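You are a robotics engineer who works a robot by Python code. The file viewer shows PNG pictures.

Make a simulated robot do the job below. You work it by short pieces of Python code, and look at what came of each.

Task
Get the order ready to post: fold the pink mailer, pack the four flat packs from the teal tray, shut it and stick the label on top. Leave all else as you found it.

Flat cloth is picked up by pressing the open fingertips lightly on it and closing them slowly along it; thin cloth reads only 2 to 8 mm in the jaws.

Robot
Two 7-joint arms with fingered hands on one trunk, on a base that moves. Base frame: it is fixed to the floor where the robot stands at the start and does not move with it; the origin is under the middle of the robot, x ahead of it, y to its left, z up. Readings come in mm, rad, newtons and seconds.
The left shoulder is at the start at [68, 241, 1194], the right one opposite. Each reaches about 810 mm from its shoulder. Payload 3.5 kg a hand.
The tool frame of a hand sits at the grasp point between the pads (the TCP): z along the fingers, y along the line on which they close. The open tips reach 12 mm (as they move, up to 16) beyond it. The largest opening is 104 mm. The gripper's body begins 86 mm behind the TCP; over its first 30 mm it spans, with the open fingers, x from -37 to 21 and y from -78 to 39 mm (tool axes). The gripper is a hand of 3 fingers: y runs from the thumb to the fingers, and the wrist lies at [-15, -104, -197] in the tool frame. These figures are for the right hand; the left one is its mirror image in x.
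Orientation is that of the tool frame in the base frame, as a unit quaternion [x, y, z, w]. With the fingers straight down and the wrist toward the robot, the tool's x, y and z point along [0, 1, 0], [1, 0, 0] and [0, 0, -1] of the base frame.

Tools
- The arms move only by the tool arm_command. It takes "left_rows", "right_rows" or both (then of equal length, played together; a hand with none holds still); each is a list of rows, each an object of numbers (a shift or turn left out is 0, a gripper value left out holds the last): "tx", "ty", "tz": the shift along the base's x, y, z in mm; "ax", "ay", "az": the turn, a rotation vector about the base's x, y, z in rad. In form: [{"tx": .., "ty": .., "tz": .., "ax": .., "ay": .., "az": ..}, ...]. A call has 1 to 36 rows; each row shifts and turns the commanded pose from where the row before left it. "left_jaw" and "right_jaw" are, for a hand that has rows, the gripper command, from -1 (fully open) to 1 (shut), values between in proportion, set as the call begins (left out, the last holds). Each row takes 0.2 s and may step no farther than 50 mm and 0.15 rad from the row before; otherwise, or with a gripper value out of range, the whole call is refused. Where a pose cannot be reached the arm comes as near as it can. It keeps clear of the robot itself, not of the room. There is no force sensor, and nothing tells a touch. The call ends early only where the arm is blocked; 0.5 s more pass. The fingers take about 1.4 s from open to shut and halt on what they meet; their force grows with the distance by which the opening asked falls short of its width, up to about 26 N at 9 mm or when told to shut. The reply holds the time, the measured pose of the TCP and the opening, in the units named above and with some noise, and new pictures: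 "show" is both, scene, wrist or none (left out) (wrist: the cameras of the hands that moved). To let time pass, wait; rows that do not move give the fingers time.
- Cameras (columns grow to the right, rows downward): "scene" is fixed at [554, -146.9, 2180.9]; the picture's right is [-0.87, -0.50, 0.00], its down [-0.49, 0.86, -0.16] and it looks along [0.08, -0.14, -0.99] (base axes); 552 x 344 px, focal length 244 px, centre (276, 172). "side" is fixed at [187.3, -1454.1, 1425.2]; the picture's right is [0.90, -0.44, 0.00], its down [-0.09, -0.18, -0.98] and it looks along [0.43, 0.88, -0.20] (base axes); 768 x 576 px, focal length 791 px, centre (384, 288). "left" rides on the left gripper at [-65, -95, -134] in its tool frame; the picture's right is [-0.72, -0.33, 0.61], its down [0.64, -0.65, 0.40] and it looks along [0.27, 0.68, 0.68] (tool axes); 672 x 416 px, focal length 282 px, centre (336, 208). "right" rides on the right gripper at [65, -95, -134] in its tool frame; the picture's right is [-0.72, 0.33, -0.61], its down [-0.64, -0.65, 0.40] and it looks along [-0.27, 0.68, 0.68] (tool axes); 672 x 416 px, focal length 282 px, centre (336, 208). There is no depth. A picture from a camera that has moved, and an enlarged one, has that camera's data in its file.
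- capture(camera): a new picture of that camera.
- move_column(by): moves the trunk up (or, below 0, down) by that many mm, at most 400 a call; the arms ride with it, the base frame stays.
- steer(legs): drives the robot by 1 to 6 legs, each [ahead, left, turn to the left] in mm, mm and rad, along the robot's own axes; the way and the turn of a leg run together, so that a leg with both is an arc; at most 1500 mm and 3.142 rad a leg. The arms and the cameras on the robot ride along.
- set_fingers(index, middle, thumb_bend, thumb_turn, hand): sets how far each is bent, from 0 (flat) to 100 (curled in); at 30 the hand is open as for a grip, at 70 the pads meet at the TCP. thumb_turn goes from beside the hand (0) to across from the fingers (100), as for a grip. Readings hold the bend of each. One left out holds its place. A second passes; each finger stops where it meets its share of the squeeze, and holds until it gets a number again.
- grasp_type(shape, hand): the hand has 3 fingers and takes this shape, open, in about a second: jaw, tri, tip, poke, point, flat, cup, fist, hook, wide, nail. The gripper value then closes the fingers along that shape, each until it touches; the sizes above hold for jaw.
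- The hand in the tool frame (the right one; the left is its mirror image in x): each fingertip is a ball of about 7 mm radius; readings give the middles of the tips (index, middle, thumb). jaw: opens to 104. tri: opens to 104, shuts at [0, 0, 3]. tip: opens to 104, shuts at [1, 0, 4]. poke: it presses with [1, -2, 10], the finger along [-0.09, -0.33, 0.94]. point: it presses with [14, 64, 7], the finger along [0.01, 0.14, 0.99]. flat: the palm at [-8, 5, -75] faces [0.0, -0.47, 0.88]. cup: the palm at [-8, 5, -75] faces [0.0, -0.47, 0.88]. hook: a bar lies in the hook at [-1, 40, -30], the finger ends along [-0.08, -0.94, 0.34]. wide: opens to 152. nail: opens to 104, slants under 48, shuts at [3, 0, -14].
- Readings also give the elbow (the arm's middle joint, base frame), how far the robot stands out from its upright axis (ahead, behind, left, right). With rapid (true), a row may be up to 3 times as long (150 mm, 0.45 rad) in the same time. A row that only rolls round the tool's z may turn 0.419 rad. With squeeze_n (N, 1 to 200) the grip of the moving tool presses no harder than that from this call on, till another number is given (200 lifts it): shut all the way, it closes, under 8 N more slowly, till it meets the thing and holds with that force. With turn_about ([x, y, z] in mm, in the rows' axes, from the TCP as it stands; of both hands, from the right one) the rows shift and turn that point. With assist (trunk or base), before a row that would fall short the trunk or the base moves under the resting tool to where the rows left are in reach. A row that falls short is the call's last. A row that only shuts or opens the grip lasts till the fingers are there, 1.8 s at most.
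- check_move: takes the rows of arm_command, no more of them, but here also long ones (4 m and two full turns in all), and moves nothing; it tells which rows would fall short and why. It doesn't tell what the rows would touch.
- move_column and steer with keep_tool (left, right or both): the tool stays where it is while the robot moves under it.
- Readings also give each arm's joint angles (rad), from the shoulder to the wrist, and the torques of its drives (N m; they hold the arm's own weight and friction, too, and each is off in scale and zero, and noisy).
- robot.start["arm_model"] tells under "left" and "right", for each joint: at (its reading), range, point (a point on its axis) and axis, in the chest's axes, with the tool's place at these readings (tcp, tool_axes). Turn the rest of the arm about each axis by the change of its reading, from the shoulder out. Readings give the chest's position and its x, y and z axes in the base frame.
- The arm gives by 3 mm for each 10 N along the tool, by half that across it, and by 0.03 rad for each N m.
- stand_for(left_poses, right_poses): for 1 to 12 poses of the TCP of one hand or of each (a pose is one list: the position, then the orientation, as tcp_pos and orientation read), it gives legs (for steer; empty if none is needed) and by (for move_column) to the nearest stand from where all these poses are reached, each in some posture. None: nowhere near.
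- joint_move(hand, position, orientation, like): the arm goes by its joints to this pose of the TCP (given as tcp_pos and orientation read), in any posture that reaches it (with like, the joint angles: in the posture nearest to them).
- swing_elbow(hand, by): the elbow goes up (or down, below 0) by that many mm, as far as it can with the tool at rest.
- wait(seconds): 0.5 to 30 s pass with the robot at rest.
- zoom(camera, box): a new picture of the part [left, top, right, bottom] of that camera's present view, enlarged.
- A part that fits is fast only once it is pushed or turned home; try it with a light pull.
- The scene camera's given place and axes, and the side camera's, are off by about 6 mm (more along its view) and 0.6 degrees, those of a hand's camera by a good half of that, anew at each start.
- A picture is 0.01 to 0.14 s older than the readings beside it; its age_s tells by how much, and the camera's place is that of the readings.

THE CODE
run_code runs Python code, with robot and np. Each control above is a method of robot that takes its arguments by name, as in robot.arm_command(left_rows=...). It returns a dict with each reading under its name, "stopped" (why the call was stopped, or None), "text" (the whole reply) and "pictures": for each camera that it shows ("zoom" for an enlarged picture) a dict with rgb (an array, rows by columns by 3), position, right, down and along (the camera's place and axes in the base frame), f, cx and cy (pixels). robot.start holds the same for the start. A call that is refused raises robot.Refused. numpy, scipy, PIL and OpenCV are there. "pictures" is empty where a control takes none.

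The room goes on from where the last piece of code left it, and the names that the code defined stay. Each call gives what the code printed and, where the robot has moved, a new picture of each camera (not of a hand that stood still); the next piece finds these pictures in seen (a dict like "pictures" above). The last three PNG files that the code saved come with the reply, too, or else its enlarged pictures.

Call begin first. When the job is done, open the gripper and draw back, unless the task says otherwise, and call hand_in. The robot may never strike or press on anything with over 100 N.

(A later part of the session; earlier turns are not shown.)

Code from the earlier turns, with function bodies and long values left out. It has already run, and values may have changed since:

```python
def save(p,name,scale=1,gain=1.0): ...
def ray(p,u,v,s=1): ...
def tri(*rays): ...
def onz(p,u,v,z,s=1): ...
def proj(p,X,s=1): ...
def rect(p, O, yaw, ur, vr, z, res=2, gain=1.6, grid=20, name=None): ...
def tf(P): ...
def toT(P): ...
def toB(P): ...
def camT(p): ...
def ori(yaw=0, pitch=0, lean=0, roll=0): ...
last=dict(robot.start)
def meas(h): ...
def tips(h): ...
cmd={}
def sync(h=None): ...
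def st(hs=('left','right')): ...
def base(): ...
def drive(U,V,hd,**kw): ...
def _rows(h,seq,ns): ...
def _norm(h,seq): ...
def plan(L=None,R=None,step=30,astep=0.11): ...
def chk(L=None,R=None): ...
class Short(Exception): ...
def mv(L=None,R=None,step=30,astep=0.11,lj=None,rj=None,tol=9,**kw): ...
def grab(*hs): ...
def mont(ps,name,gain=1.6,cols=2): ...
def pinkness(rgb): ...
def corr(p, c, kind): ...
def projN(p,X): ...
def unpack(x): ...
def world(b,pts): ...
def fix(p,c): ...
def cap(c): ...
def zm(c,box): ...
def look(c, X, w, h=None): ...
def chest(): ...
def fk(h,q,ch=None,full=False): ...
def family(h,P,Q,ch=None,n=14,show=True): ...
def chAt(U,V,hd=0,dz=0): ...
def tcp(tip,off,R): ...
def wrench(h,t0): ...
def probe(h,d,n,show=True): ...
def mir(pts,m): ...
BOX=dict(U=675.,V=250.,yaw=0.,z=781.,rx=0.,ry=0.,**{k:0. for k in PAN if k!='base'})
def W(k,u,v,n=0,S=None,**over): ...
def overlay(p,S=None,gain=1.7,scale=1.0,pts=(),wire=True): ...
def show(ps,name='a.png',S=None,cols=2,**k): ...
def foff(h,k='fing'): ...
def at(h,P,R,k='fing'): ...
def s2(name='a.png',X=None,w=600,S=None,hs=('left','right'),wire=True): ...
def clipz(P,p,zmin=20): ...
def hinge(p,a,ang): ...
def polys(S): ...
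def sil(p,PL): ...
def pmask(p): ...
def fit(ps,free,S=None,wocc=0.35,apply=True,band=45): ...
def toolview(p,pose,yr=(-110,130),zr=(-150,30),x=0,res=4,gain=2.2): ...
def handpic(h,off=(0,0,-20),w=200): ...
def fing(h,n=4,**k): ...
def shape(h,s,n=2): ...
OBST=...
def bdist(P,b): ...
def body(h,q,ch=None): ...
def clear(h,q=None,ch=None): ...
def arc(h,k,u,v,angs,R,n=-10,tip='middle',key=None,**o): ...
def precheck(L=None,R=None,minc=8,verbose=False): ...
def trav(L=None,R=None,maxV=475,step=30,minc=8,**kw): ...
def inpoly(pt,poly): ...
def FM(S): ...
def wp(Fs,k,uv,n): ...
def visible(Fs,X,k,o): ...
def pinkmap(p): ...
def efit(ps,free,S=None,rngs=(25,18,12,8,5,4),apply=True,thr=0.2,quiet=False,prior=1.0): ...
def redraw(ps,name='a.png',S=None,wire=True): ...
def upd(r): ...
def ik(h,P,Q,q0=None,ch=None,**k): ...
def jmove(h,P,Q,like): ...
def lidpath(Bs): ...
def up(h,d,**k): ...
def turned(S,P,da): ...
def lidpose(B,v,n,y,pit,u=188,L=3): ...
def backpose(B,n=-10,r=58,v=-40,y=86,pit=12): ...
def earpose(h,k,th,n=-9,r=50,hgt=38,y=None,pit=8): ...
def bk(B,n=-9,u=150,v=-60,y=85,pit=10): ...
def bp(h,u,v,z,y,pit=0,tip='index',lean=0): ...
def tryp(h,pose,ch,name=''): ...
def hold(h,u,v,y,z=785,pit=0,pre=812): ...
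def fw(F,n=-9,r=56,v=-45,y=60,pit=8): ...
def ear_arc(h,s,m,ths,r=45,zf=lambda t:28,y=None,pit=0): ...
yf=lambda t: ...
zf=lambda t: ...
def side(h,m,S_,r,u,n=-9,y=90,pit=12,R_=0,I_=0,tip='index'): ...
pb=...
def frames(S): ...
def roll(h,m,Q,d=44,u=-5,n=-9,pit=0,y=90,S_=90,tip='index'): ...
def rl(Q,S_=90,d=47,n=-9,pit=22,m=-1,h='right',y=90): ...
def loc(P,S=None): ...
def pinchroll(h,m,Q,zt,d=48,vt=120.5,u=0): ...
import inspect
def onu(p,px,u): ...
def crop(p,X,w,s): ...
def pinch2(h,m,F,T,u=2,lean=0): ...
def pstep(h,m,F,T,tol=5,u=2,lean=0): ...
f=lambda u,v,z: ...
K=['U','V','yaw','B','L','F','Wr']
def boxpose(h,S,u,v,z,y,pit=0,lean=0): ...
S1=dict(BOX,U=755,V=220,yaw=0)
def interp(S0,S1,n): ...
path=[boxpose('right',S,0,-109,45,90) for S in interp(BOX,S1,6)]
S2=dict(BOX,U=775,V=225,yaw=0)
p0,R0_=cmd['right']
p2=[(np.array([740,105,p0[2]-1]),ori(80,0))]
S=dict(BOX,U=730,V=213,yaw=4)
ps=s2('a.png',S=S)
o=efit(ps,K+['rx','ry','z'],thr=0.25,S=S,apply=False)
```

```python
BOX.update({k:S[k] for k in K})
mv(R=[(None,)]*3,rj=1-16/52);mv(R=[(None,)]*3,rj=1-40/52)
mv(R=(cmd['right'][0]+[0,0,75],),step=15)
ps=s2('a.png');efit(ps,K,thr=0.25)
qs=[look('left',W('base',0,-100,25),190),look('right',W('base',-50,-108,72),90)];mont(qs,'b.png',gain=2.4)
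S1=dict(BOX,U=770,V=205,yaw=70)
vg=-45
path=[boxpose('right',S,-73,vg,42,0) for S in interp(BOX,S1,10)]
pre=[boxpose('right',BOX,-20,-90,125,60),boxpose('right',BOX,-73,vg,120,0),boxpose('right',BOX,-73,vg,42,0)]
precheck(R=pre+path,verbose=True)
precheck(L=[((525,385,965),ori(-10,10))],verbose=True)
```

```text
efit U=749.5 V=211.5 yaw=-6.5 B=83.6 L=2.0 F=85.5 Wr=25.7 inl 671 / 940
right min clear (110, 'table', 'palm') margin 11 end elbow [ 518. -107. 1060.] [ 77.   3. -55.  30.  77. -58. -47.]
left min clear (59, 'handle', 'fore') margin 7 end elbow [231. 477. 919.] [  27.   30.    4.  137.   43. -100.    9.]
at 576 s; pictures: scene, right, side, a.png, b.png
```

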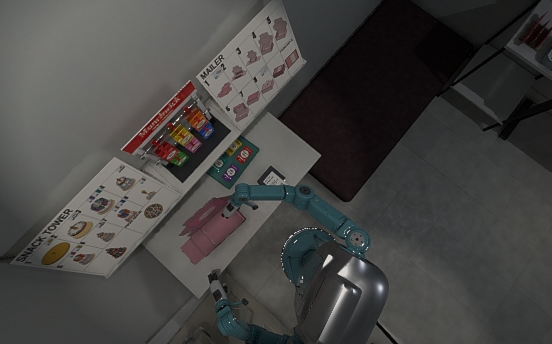

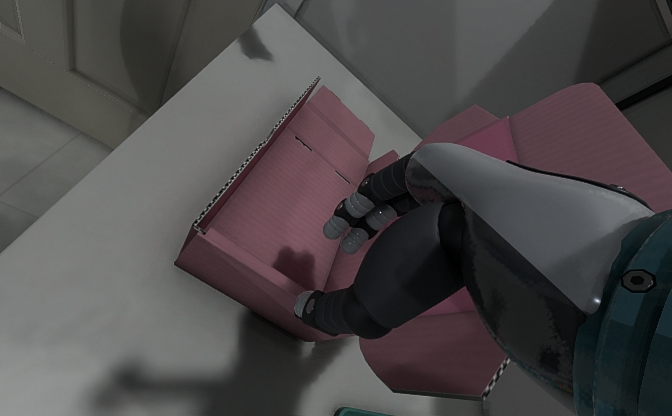

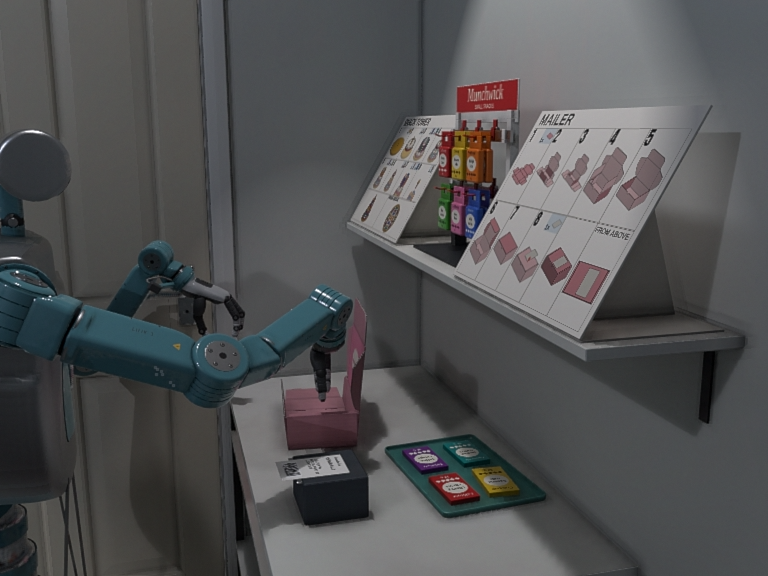

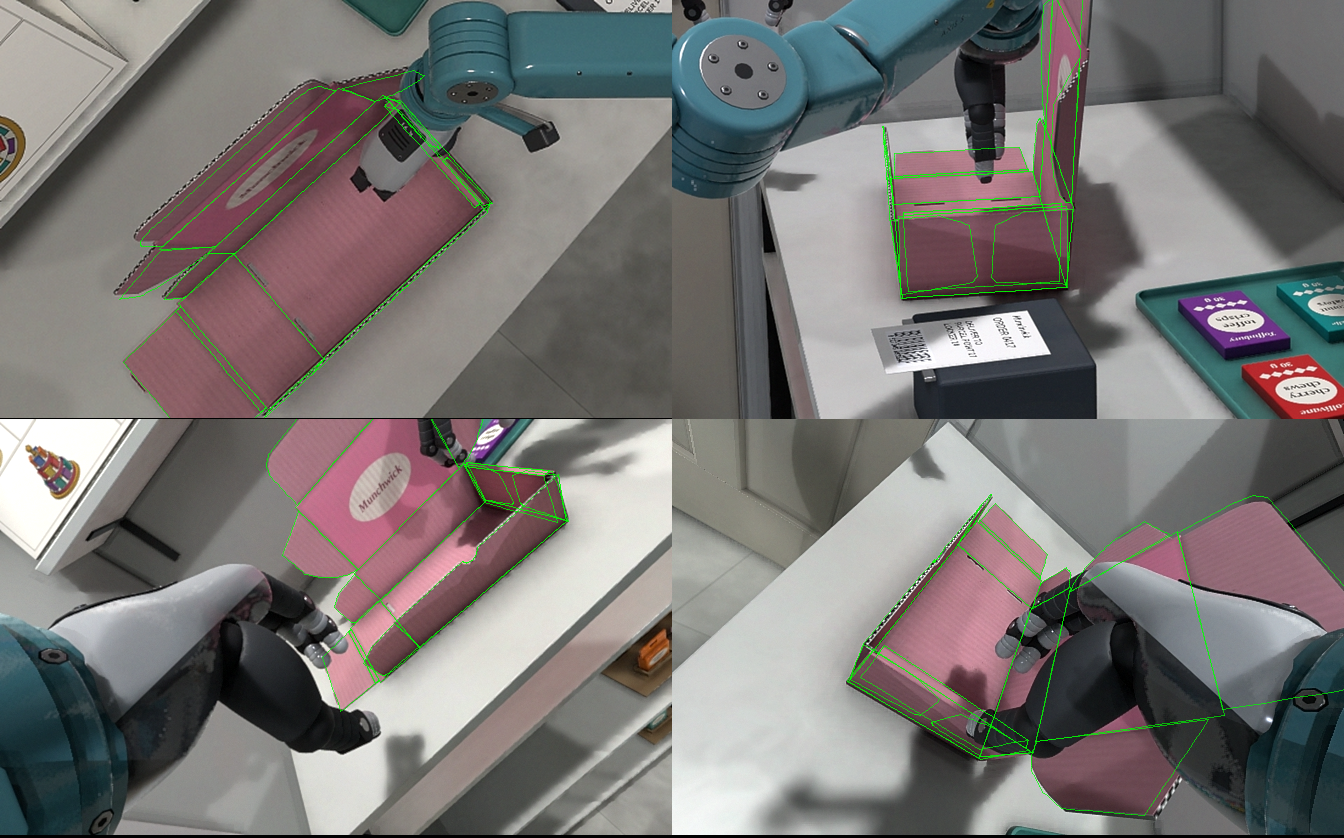

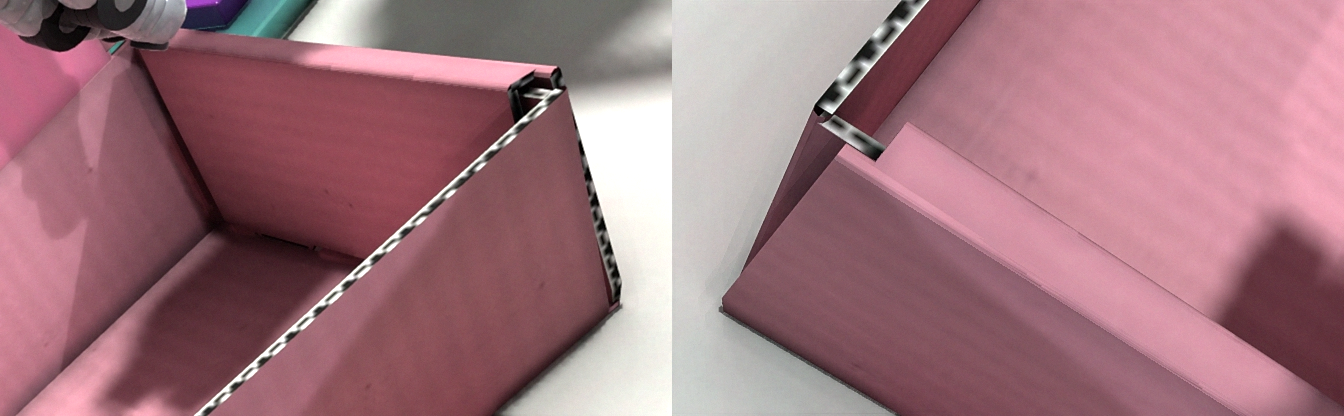

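```python
vg=-15
path=[boxpose('right',S,-73,vg,42,0) for S in interp(BOX,S1,10)]
pre=[boxpose('right',BOX,-20,-90,125,60),boxpose('right',BOX,-73,vg,120,0)]
trav(R=pre)
mv(R=boxpose('right',BOX,-73,vg,42,0),step=15)
mv(R=[(None,)]*5,rj=1,squeeze_n=20)
print(last['right_opening'],loc(tips('right')).round(1).tolist())
mv(R=path[:5],step=10,astep=0.05)
S=interp(BOX,S1,10)[4];print(S['U'],S['V'],S['yaw']);ps=s2('a.png',S=S)
S.update(fit(ps,['U','V','yaw'],S=S) if False else {})
S.update(efit(ps,['U','V','yaw'],thr=0.25,S=dict(S,yaw=S['yaw']-5),apply=False));S.update(efit(ps,K,thr=0.25,S=S,apply=False));redraw(ps,S=S)
```

```text
{'right': ((162, 'printer', 'elbow'), [494.0, -62.0, 1035.0])}
0.2 [[-69.0, -4.1, 39.6], [-66.5, -26.6, 39.7], [-80.3, -14.0, 38.5]]
759.75 208.25 31.75
efit U=762.1 V=203.0 yaw=26.8 inl 667 / 921
efit U=762.3 V=202.7 yaw=26.8 B=85.2 L=-0.3 F=84.8 Wr=27.7 inl 678 / 882
at 590 s; pictures: scene, right, side, a.png
```

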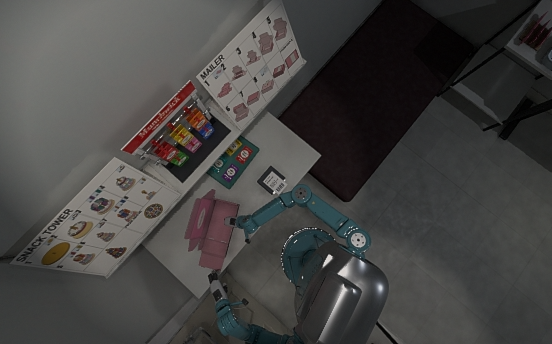

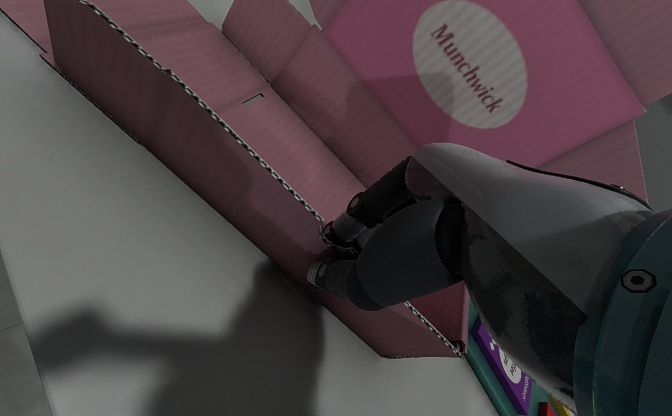

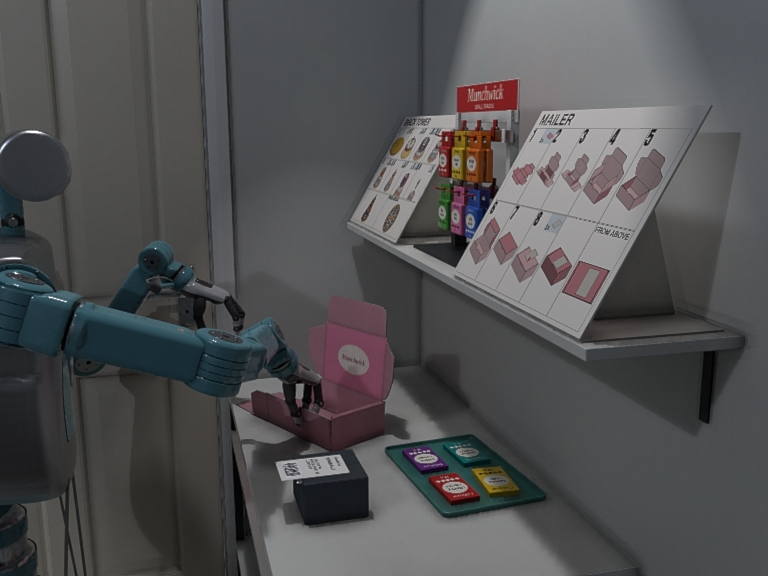

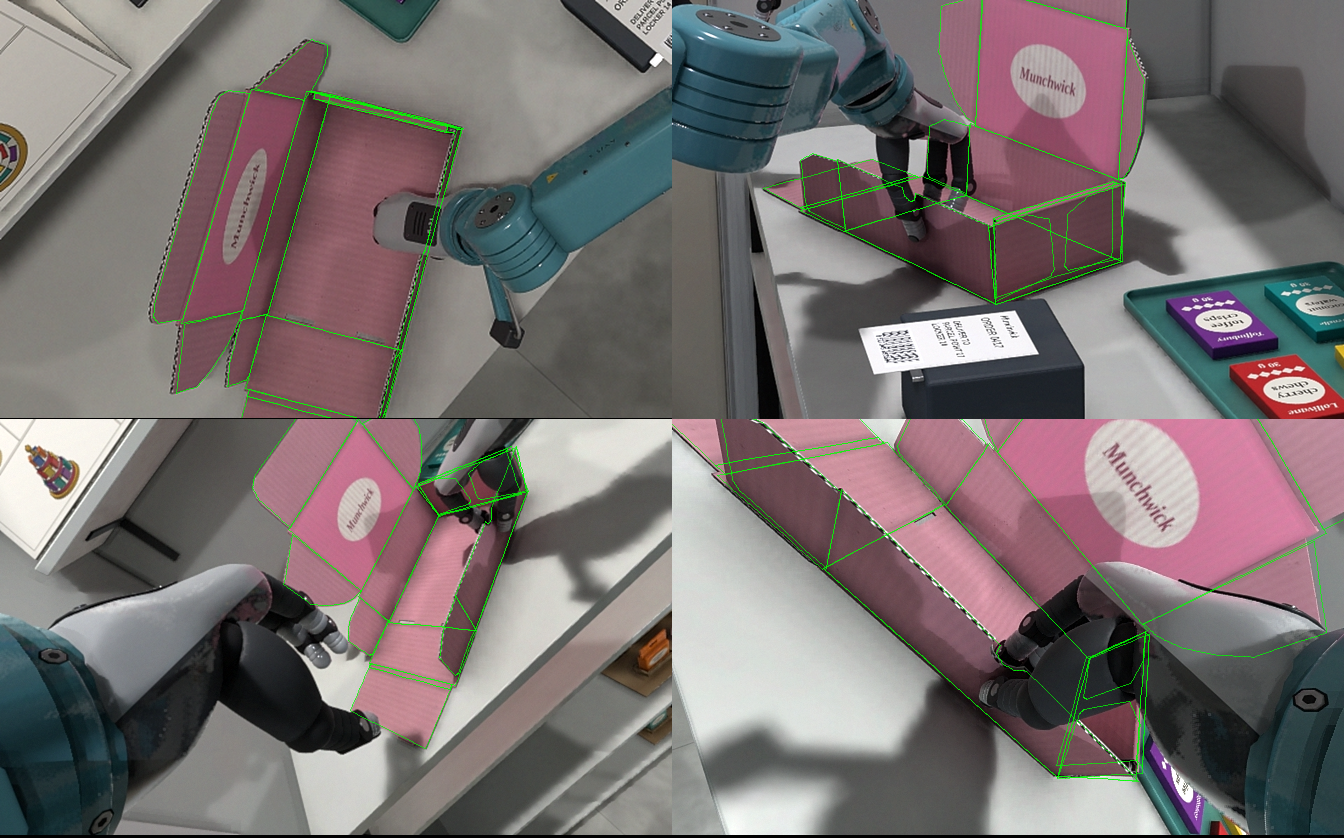

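```python
mv(R=path[5:],step=10,astep=0.05)
S=dict(S,U=773,V=200,yaw=65);ps=s2('a.png',S=S)
S.update(efit(ps,['U','V','yaw'],thr=0.25,S=S,apply=False));BOX.update(S)
mv(R=[(None,)]*3,rj=1-30/52)
mv(R=(cmd['right'][0]+[0,0,60],),step=15)
ps=s2('a.png');efit(ps,K+['Fel','Bel','Wl'],thr=0.25);redraw(ps);st()
```

```text
efit U=775.2 V=202.4 yaw=66.0 inl 580 / 905
efit U=774.6 V=201.4 yaw=66.1 B=84.2 L=0.8 F=87.5 Wr=26.0 Fel=0.7 Bel=0.4 Wl=0.7 inl 653 / 974
left tcp [560.8 380.8 960.1] err [0.8 0.8 0.1] rot err 0.4 open 46.4 elbow [256.4 470.9 923.2] q [ 32.  28.  -2. 130.  39. -98.   8.]
   tips [[589.1, 369.3, 961.2], [592.9, 386.3, 961.0], [531.2, 385.4, 952.0]] bend [52.0, 52.0, 52.0, 100.0]
right tcp [760.8 132.3 884.9] err [1.7 1.  1.9] rot err 0.4 open 28.7 elbow [ 534.9 -158.7 1092.5] q [ 85.  14. -77.  54.  89. -55. -26.]
   tips [[763.2, 154.3, 881.2], [778.7, 148.6, 880.7], [752.5, 110.6, 881.6]] bend [59.0, 59.0, 59.0, 100.0]
at 596 s; pictures: scene, right, side, a.png
```

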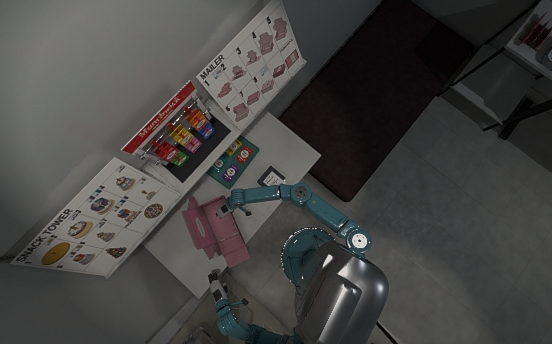

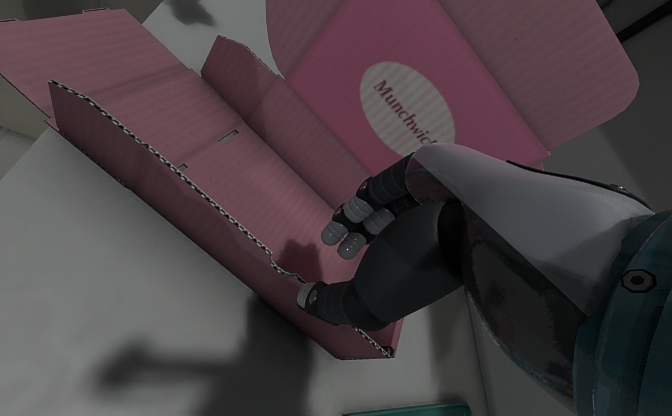

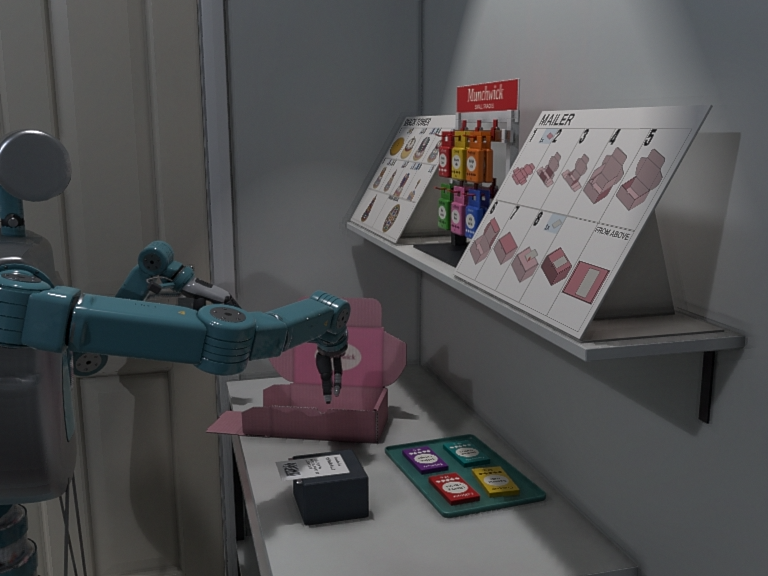

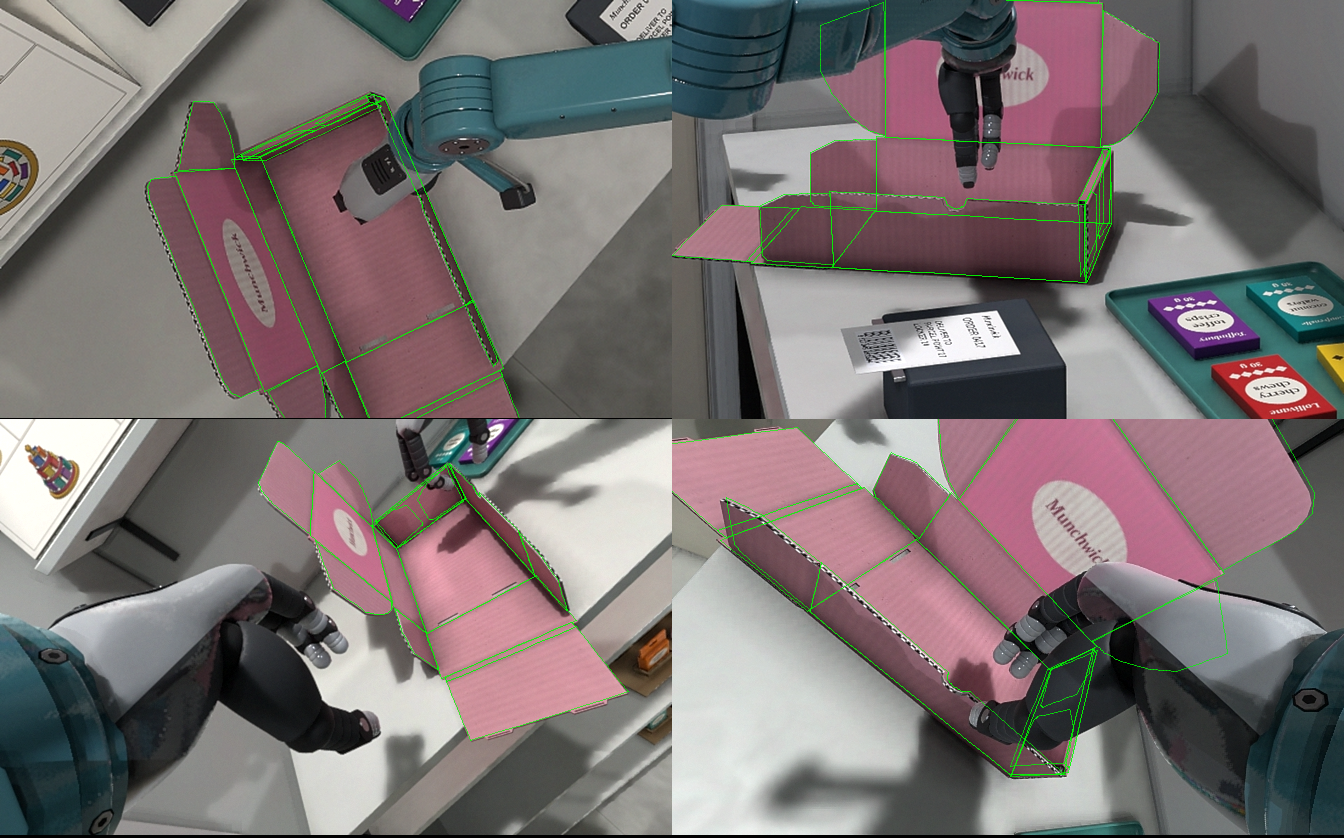

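```python
mv(R=(None,),rj=0.1,squeeze_n=200)
upd(robot.swing_elbow(hand='right',by=-60))
H=W('base',0,-20);Rh=ori(BOX['yaw']-8,0)
precheck(R=[((H[0],H[1],890),Rh),((H[0],H[1],785),Rh)],verbose=True)
mv(R=((H[0],H[1],890),Rh));hold('right',0,-20,-8)
shape('left','point');fing('left',index=0);st()
zf=lambda t:np.interp(t,[0,60],[17,28])
ybf=lambda t:np.interp(t,[0,90],[-102,-90])
yff=lambda t:np.interp(t,[0,90],[-66,-84])
pb=[bp('left',96,200,110,-100,5),bp('left',96,200,30,-102,0),bp('left',94,156,18,-102,-4)]+ear_arc('left',1,1,range(0,106,15),y=ybf,zf=zf,pit=-3)
pf=[bp('left',0,210,100,-80,0),bp('left',-92,200,60,-66,0),bp('left',-92,156,18,-66,-4)]+ear_arc('left',-1,1,range(0,106,15),y=yff,zf=zf,pit=-3)
for pa in (pb,pf):
    try: precheck(L=pa,verbose=True)
    except Exception as e: print(e)
```

```text
Traceback (most recent call last):
  File "code118", line 4, in <module>
    precheck(R=[((H[0],H[1],890),Rh),((H[0],H[1],785),Rh)],verbose=True)
    ~~~~~~~~^^^^^^^^^^^^^^^^^^^^^^^^^^^^^^^^^^^^^^^^^^^^^^^^^^^^^^^^^^^^
  File "code36", line 7, in precheck
    if e>0.01: raise Short(f'unreachable {h} {P} q={np.degrees(q).round()}')
               ^^^^^^^^^^^^^^^^^^^^^^^^^^^^^^^^^^^^^^^^^^^^^^^^^^^^^^^^^^^^^
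Short: unreachable right [792.9 193.3 855. ] q=[ 84. -13. -47.  11.  62. -52. -35.]
at 598 s; pictures: scene, right, side
```

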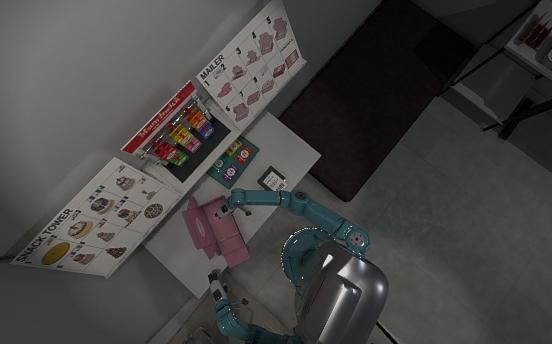

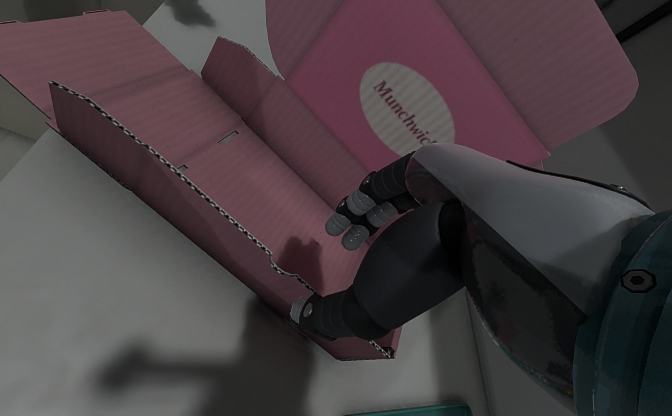

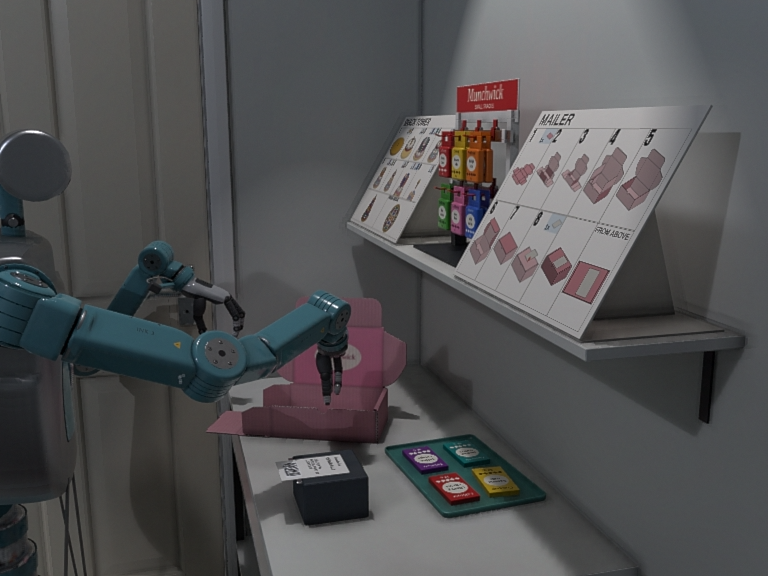

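```python
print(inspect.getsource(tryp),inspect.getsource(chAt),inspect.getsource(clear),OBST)
offI=np.array([-11,96,-25.]);offP=np.array([13,63,1.])
def bq(u,v,z,y,pit,off): 
    R=ori(BOX['yaw']+y,pit);return (tcp(W('base',u,v,z),off,R),R)
KP={'left':{'bear':bq(94,156,18,-102,-4,offI),'fear':bq(-92,156,18,-66,-4,offI),'under':bq(-35,290,-20,-90,15,offI),'pinch':bq(0,109,22,-90,0,np.zeros(3))},
    'right':{'hold':bq(0,-20,4,-8,0,np.zeros(3)),'strip':bq(-54,108,80,10,5,offP),'lid':bq(115,20,250,0,30,np.array([0,43,4.]))}}
for b in ((120,57,25),(150,40,25),(150,30,32),(180,20,35)):
    print(b);ch=chAt(*b)
    for h in KP:
        for k,pz in KP[h].items(): tryp(h,pz,ch,k)
```

```text
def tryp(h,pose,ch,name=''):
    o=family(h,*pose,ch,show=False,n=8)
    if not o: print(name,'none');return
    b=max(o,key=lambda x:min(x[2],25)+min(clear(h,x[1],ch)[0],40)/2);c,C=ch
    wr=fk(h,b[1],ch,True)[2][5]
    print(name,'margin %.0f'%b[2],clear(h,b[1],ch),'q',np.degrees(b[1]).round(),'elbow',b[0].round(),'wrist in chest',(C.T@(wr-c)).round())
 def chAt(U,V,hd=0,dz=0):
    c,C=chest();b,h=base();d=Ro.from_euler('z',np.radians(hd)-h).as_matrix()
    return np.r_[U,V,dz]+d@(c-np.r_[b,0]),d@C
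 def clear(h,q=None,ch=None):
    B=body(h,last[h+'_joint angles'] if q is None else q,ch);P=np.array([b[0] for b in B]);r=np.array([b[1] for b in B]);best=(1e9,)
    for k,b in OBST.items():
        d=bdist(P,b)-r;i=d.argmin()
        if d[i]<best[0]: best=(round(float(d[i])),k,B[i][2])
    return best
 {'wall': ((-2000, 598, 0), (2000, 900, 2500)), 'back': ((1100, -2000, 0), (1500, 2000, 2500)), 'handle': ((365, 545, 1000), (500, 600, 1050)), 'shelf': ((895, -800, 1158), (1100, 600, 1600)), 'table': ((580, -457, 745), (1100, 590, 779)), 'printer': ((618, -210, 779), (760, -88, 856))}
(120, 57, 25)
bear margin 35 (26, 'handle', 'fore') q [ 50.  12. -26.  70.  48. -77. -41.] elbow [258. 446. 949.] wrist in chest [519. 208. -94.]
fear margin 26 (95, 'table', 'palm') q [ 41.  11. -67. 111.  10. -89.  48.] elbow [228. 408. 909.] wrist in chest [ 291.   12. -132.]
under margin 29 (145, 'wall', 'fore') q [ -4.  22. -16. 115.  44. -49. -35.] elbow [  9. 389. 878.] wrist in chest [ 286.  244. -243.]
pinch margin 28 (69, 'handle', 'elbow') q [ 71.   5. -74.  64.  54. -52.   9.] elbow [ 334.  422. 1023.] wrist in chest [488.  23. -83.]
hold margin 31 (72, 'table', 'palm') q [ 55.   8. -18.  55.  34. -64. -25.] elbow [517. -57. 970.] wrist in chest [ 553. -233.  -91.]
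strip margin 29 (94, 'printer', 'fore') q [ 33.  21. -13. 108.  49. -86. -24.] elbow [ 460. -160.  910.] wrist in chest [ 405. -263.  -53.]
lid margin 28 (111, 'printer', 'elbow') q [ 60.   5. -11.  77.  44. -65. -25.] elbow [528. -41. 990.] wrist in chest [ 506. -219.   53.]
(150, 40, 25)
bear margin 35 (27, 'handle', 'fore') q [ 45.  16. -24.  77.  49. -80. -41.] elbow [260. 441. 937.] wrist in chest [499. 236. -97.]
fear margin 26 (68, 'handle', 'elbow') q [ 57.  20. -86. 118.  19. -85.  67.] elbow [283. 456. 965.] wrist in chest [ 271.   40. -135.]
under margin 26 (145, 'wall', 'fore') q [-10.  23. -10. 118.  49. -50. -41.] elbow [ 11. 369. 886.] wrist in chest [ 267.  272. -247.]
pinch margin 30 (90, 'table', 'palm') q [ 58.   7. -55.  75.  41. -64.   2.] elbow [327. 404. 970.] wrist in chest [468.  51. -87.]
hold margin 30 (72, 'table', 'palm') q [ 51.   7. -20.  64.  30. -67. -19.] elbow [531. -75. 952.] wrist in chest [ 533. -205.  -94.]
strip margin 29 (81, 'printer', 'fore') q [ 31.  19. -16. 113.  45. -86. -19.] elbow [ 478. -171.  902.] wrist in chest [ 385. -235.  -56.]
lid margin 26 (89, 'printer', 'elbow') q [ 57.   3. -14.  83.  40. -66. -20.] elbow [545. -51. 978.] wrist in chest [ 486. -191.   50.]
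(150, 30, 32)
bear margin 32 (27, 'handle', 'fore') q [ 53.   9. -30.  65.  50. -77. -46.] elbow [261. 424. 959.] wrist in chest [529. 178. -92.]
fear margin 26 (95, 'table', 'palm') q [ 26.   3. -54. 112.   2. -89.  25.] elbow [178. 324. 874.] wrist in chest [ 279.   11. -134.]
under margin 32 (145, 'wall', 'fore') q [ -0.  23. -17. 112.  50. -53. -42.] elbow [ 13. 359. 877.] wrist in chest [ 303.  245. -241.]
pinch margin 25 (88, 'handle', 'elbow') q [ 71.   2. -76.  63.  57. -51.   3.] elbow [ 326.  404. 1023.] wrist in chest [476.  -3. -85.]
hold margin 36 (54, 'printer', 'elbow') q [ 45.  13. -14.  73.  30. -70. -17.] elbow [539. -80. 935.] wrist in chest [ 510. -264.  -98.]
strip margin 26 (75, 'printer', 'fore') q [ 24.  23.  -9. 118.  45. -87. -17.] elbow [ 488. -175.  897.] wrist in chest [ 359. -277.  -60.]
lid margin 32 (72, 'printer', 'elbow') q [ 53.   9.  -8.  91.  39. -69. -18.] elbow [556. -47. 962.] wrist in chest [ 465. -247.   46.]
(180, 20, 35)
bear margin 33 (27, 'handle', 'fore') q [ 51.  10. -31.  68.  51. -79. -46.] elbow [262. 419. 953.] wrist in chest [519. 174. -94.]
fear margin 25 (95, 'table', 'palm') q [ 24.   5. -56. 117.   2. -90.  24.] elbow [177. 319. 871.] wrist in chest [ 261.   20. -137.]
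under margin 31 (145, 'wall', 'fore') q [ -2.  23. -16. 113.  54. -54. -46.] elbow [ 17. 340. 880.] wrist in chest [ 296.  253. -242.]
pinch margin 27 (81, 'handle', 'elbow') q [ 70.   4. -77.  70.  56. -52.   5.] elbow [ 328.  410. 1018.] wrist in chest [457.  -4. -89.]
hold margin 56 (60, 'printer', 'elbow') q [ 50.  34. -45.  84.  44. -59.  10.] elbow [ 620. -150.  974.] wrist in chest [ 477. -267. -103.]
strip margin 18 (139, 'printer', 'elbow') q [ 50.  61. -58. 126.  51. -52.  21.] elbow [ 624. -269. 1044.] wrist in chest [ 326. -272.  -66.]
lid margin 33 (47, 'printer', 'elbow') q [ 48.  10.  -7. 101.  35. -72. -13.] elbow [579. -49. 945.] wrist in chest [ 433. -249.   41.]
at 598 s; pictures: none, as the robot has not moved
```

```python
drive(140,40,27,keep_tool='both');st()
H=W('base',0,-20);Rh=ori(BOX['yaw']-8,0)
precheck(R=[((H[0],H[1],890),Rh),((H[0],H[1],785),Rh)],verbose=True)
mv(R=((H[0],H[1],890),Rh))
ps=s2('a.png');efit(ps,K,thr=0.25)
hold('right',0,-20,-8)
shape('left','point');fing('left',index=0);st()
zf=lambda t:np.interp(t,[0,60],[17,28])
ybf=lambda t:np.interp(t,[0,90],[-100,-90])
yff=lambda t:np.interp(t,[0,90],[-66,-84])
pb=[bp('left',96,205,110,-95,5),bp('left',96,200,30,-100,0),bp('left',94,156,18,-100,-4)]+ear_arc('left',1,1,range(0,106,15),y=ybf,zf=zf,pit=-3)
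print(loc(tips('left')))
try: precheck(L=pb,verbose=True)
except Exception as e: print(e)
redraw(ps)
```

```text
base [138.8  36.2] 26.612564689019145
left tcp [560.8 381.3 960.5] err [0. 0. 0.] rot err 0.0 open 46.4 elbow [237.1 444.9 934.8] q [ 45.  16. -19. 117.  37. -94.   2.]
   tips [[589.1, 369.8, 961.6], [592.9, 386.8, 961.4], [531.2, 385.9, 952.5]] bend [52.0, 52.0, 52.0, 100.0]
right tcp [759.3 132.8 883.4] err [0. 0. 0.] rot err 0.0 open 46.2 elbow [ 571.9 -180.6 1004.1] q [ 57.  34. -36.  87.  61. -74. -14.]
   tips [[763.5, 163.6, 879.0], [780.0, 157.1, 879.6], [748.4, 102.9, 880.2]] bend [52.0, 52.0, 53.0, 100.0]
right min clear (72, 'table', 'palm') margin 42 end elbow [ 561. -109.  981.] [ 57.  20. -42.  64.  47. -58.  -8.]
efit U=775.3 V=203.4 yaw=66.5 B=85.5 L=-0.3 F=86.9 Wr=28.1 inl 518 / 784
left bend [1.0, 100.0, 98.0, 87.0] [[-12.3, 96.2, -23.2], [9.8, -6.6, -57.1], [-17.5, 31.5, -26.1]]
left tcp [560.2 381.2 960.8] err [-0.6 -0.1  0.3] rot err 0.2 open 50.5 elbow [236.7 444.3 938. ] q [ 45.  16. -19. 116.  37. -94.   2.]
   tips [[647.6, 353.8, 1000.3], [545.7, 393.5, 1015.9], [583.4, 359.4, 991.9]] bend [1.0, 100.0, 98.0, 87.0]
right tcp [796.4 195.6 795.9] err [ 2.7  0.2 10.9] rot err 0.3 open 47.2 elbow [ 565.8 -108.4  984.3] q [ 58.  20. -41.  63.  47. -59.  -9.]
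   tips [[807.2, 225.7, 791.7], [821.2, 216.5, 791.8], [780.6, 168.9, 793.5]] bend [52.0, 52.0, 52.0, 100.0]
[[ 87.  177.1 219.3]
 [ 82.8 286.3 234.9]
 [ 66.6 238.2 210.9]]
clearance left (-1, 'handle', 'fore') at [549.  428.8 859.5]
at 610 s; pictures: scene, right, left, side, a.png
```

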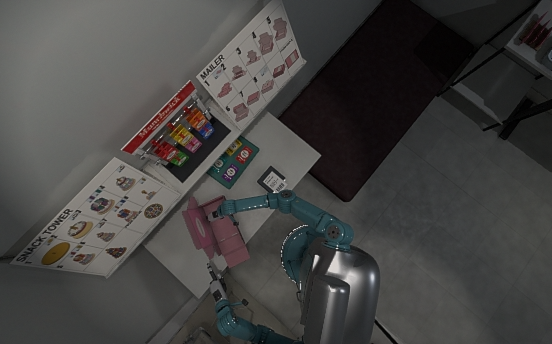

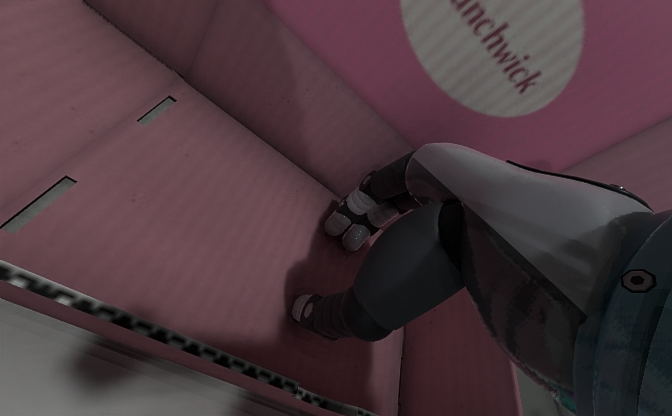

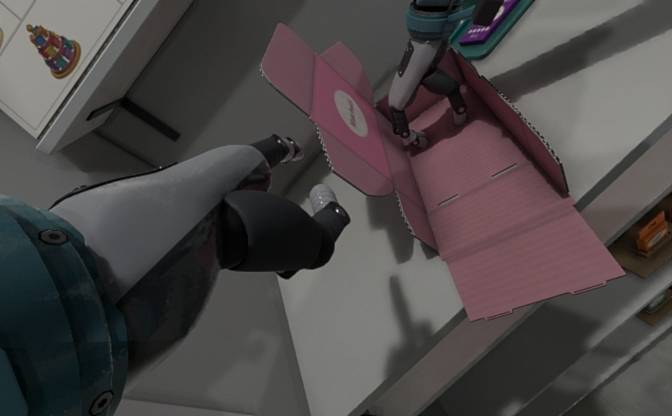

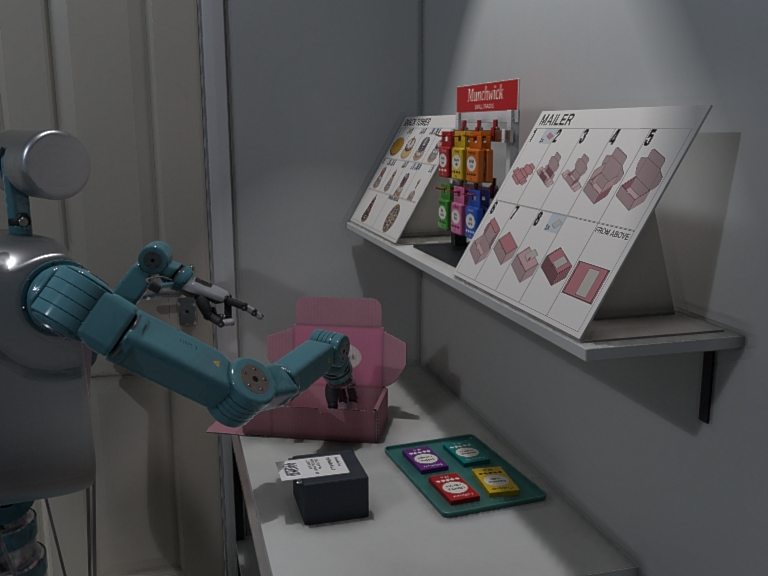

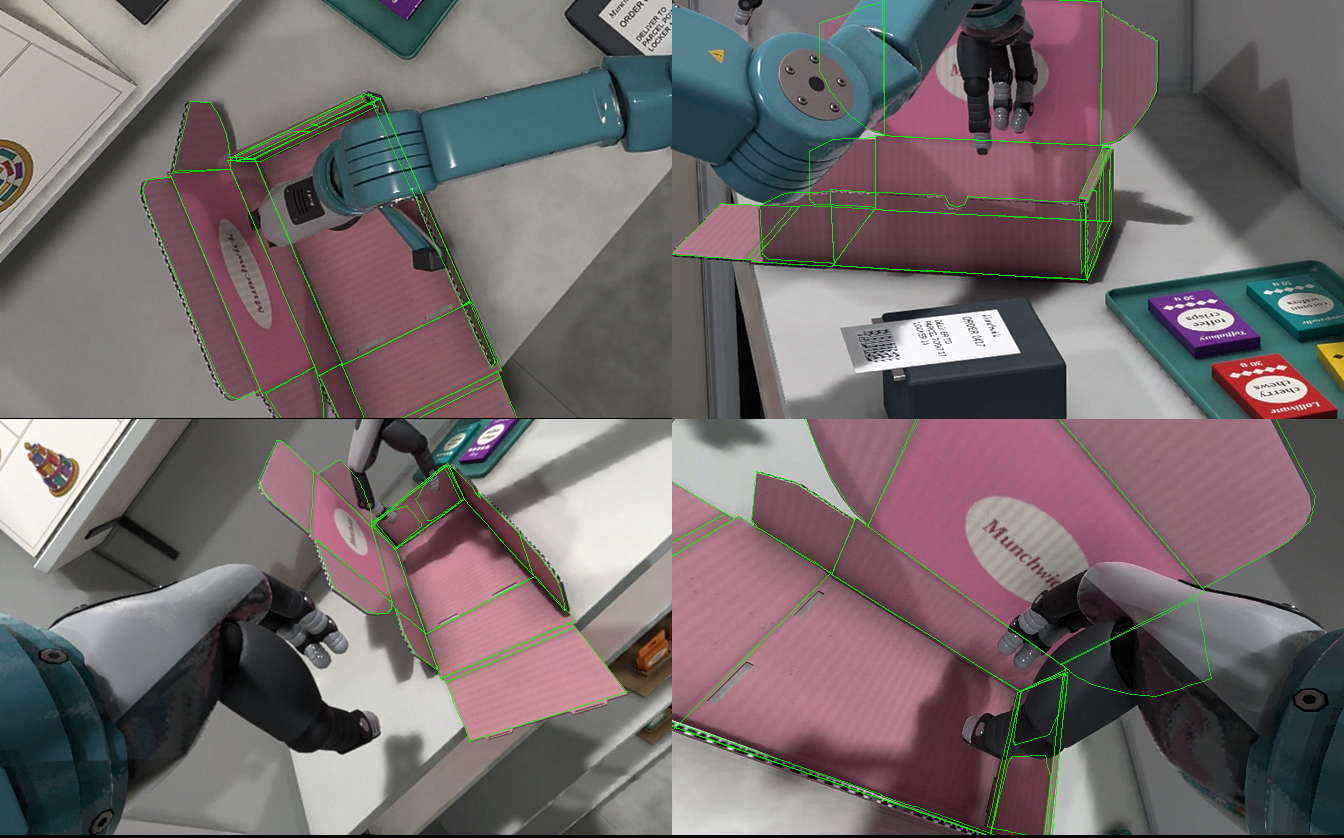

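```python
upd(robot.swing_elbow(hand='left',by=-30))
ybf=lambda t:np.interp(t,[0,90],[-90,-90])
pb=[bp('left',96,190,120,-84,3),bp('left',96,185,40,-88,0),bp('left',94,156,18,-90,-4)]+ear_arc('left',1,1,range(0,106,15),y=ybf,zf=zf,pit=-3)
precheck(L=pb,verbose=True)
trav(L=pb[:2],maxV=480);mv(L=pb[2],step=10);print(clear('left'))
mv(L=pb[3:7],step=6);st(['left'])
BOX.update(Bel=45);ps=s2();efit(ps,['U','V','yaw','B','Bel','F'],thr=0.25);redraw(ps)
```

```text
left min clear (35, 'handle', 'fore') margin 17 end elbow [255. 356. 908.] [ 38.  -0. -23.  87.  25. -82. -23.]
{'left': ((35, 'handle', 'fore'), [206.0, 428.0, 908.0])}
(48, 'handle', 'fore')
left tcp [571.1 353.6 788.2] err [-0.9  0.9  0.1] rot err 0.3 open 57.7 elbow [223.2 417.4 913.3] q [ 39.  13. -30.  92.  37. -79. -17.]
   tips [[662.7, 305.6, 816.6], [571.6, 364.2, 845.5], [594.2, 324.5, 812.8]] bend [0.0, 100.0, 98.0, 87.0]
efit U=775.0 V=202.2 yaw=65.9 B=85.2 Bel=53.4 F=86.4 inl 469 / 621
at 619 s; pictures: scene, left, side, a.png
```

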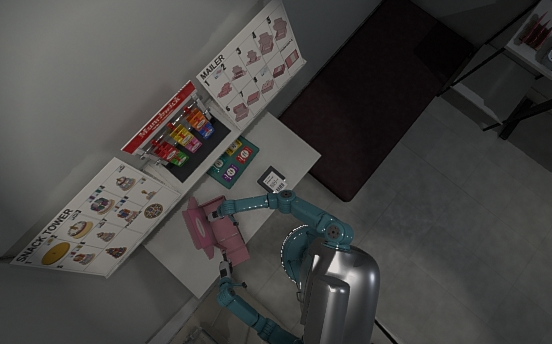

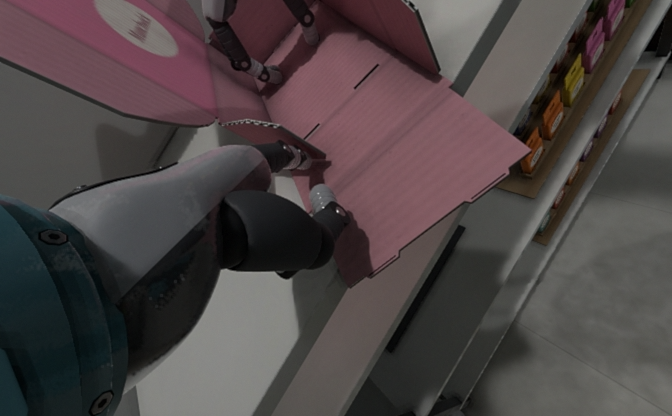

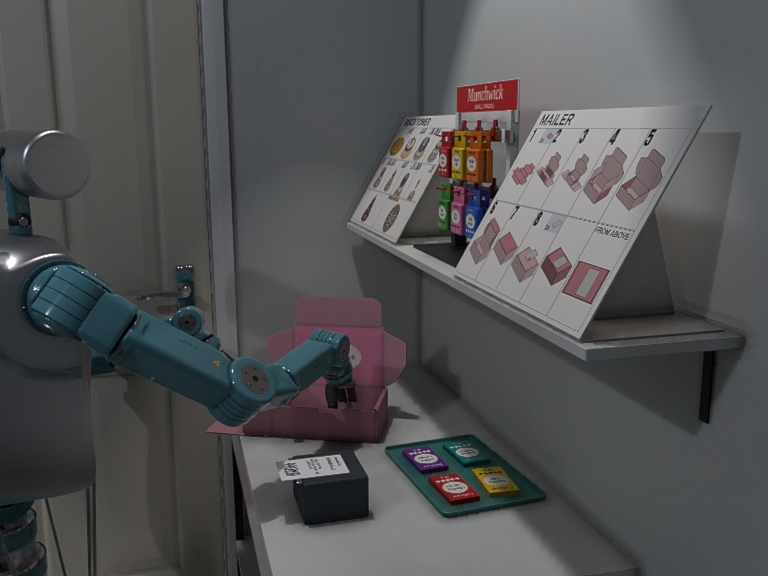

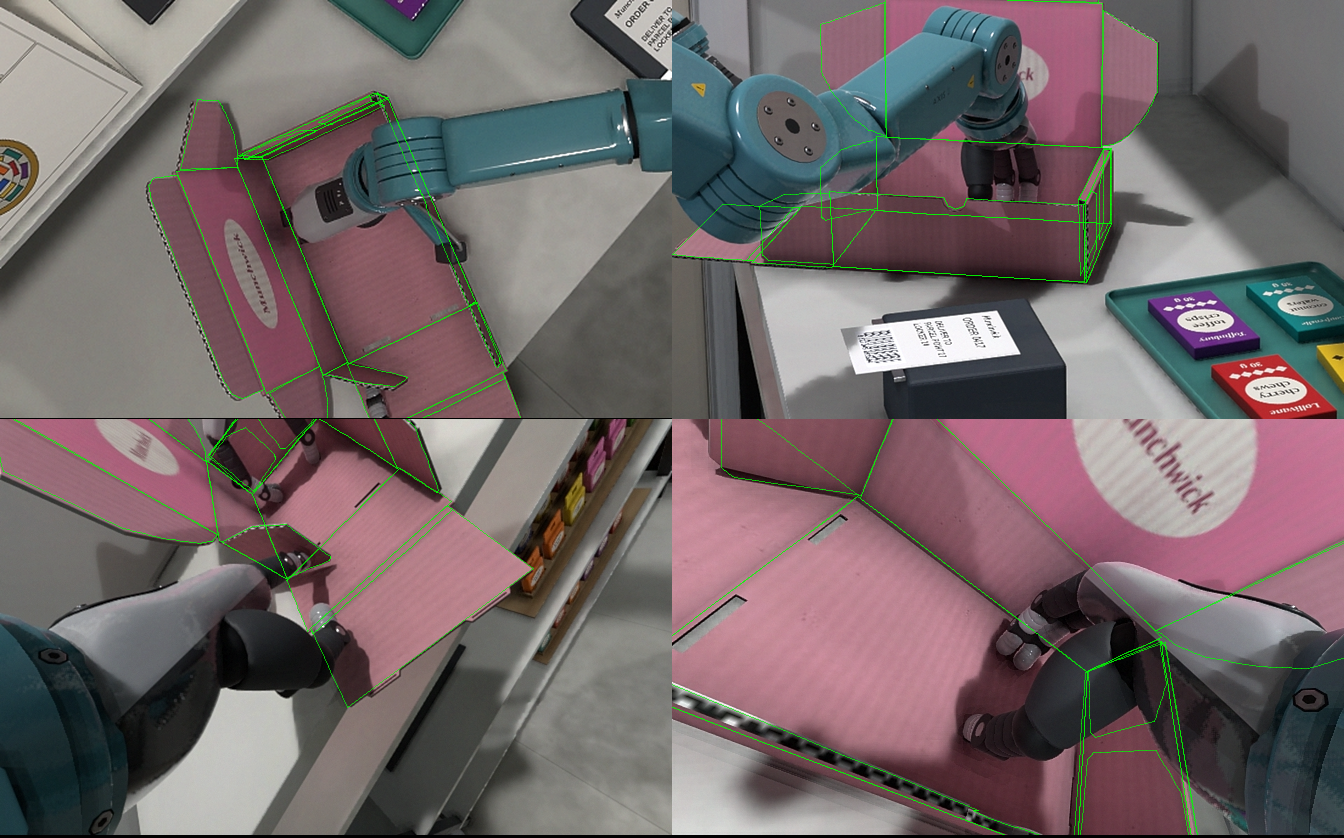

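```python
mv(L=ear_arc('left',1,1,range(60,106,15),y=ybf,zf=zf,pit=-2),step=7)
mv(L=[bp('left',30,v,27,-90,0) for v in(102,92)],step=6)
S1=dict(BOX,Bel=128);ps=s2('b.png',S=S1);o=efit(ps,['B','Bel'],S=S1,thr=0.25,apply=False);redraw(ps,'b.png',S=dict(S1,**o));print(loc(tips('left'))[0])
```

```text
efit B=85.2 Bel=134.6 inl 443 / 624
[22.8 99.4 21.4]
at 624 s; pictures: scene, left, side, b.png
```

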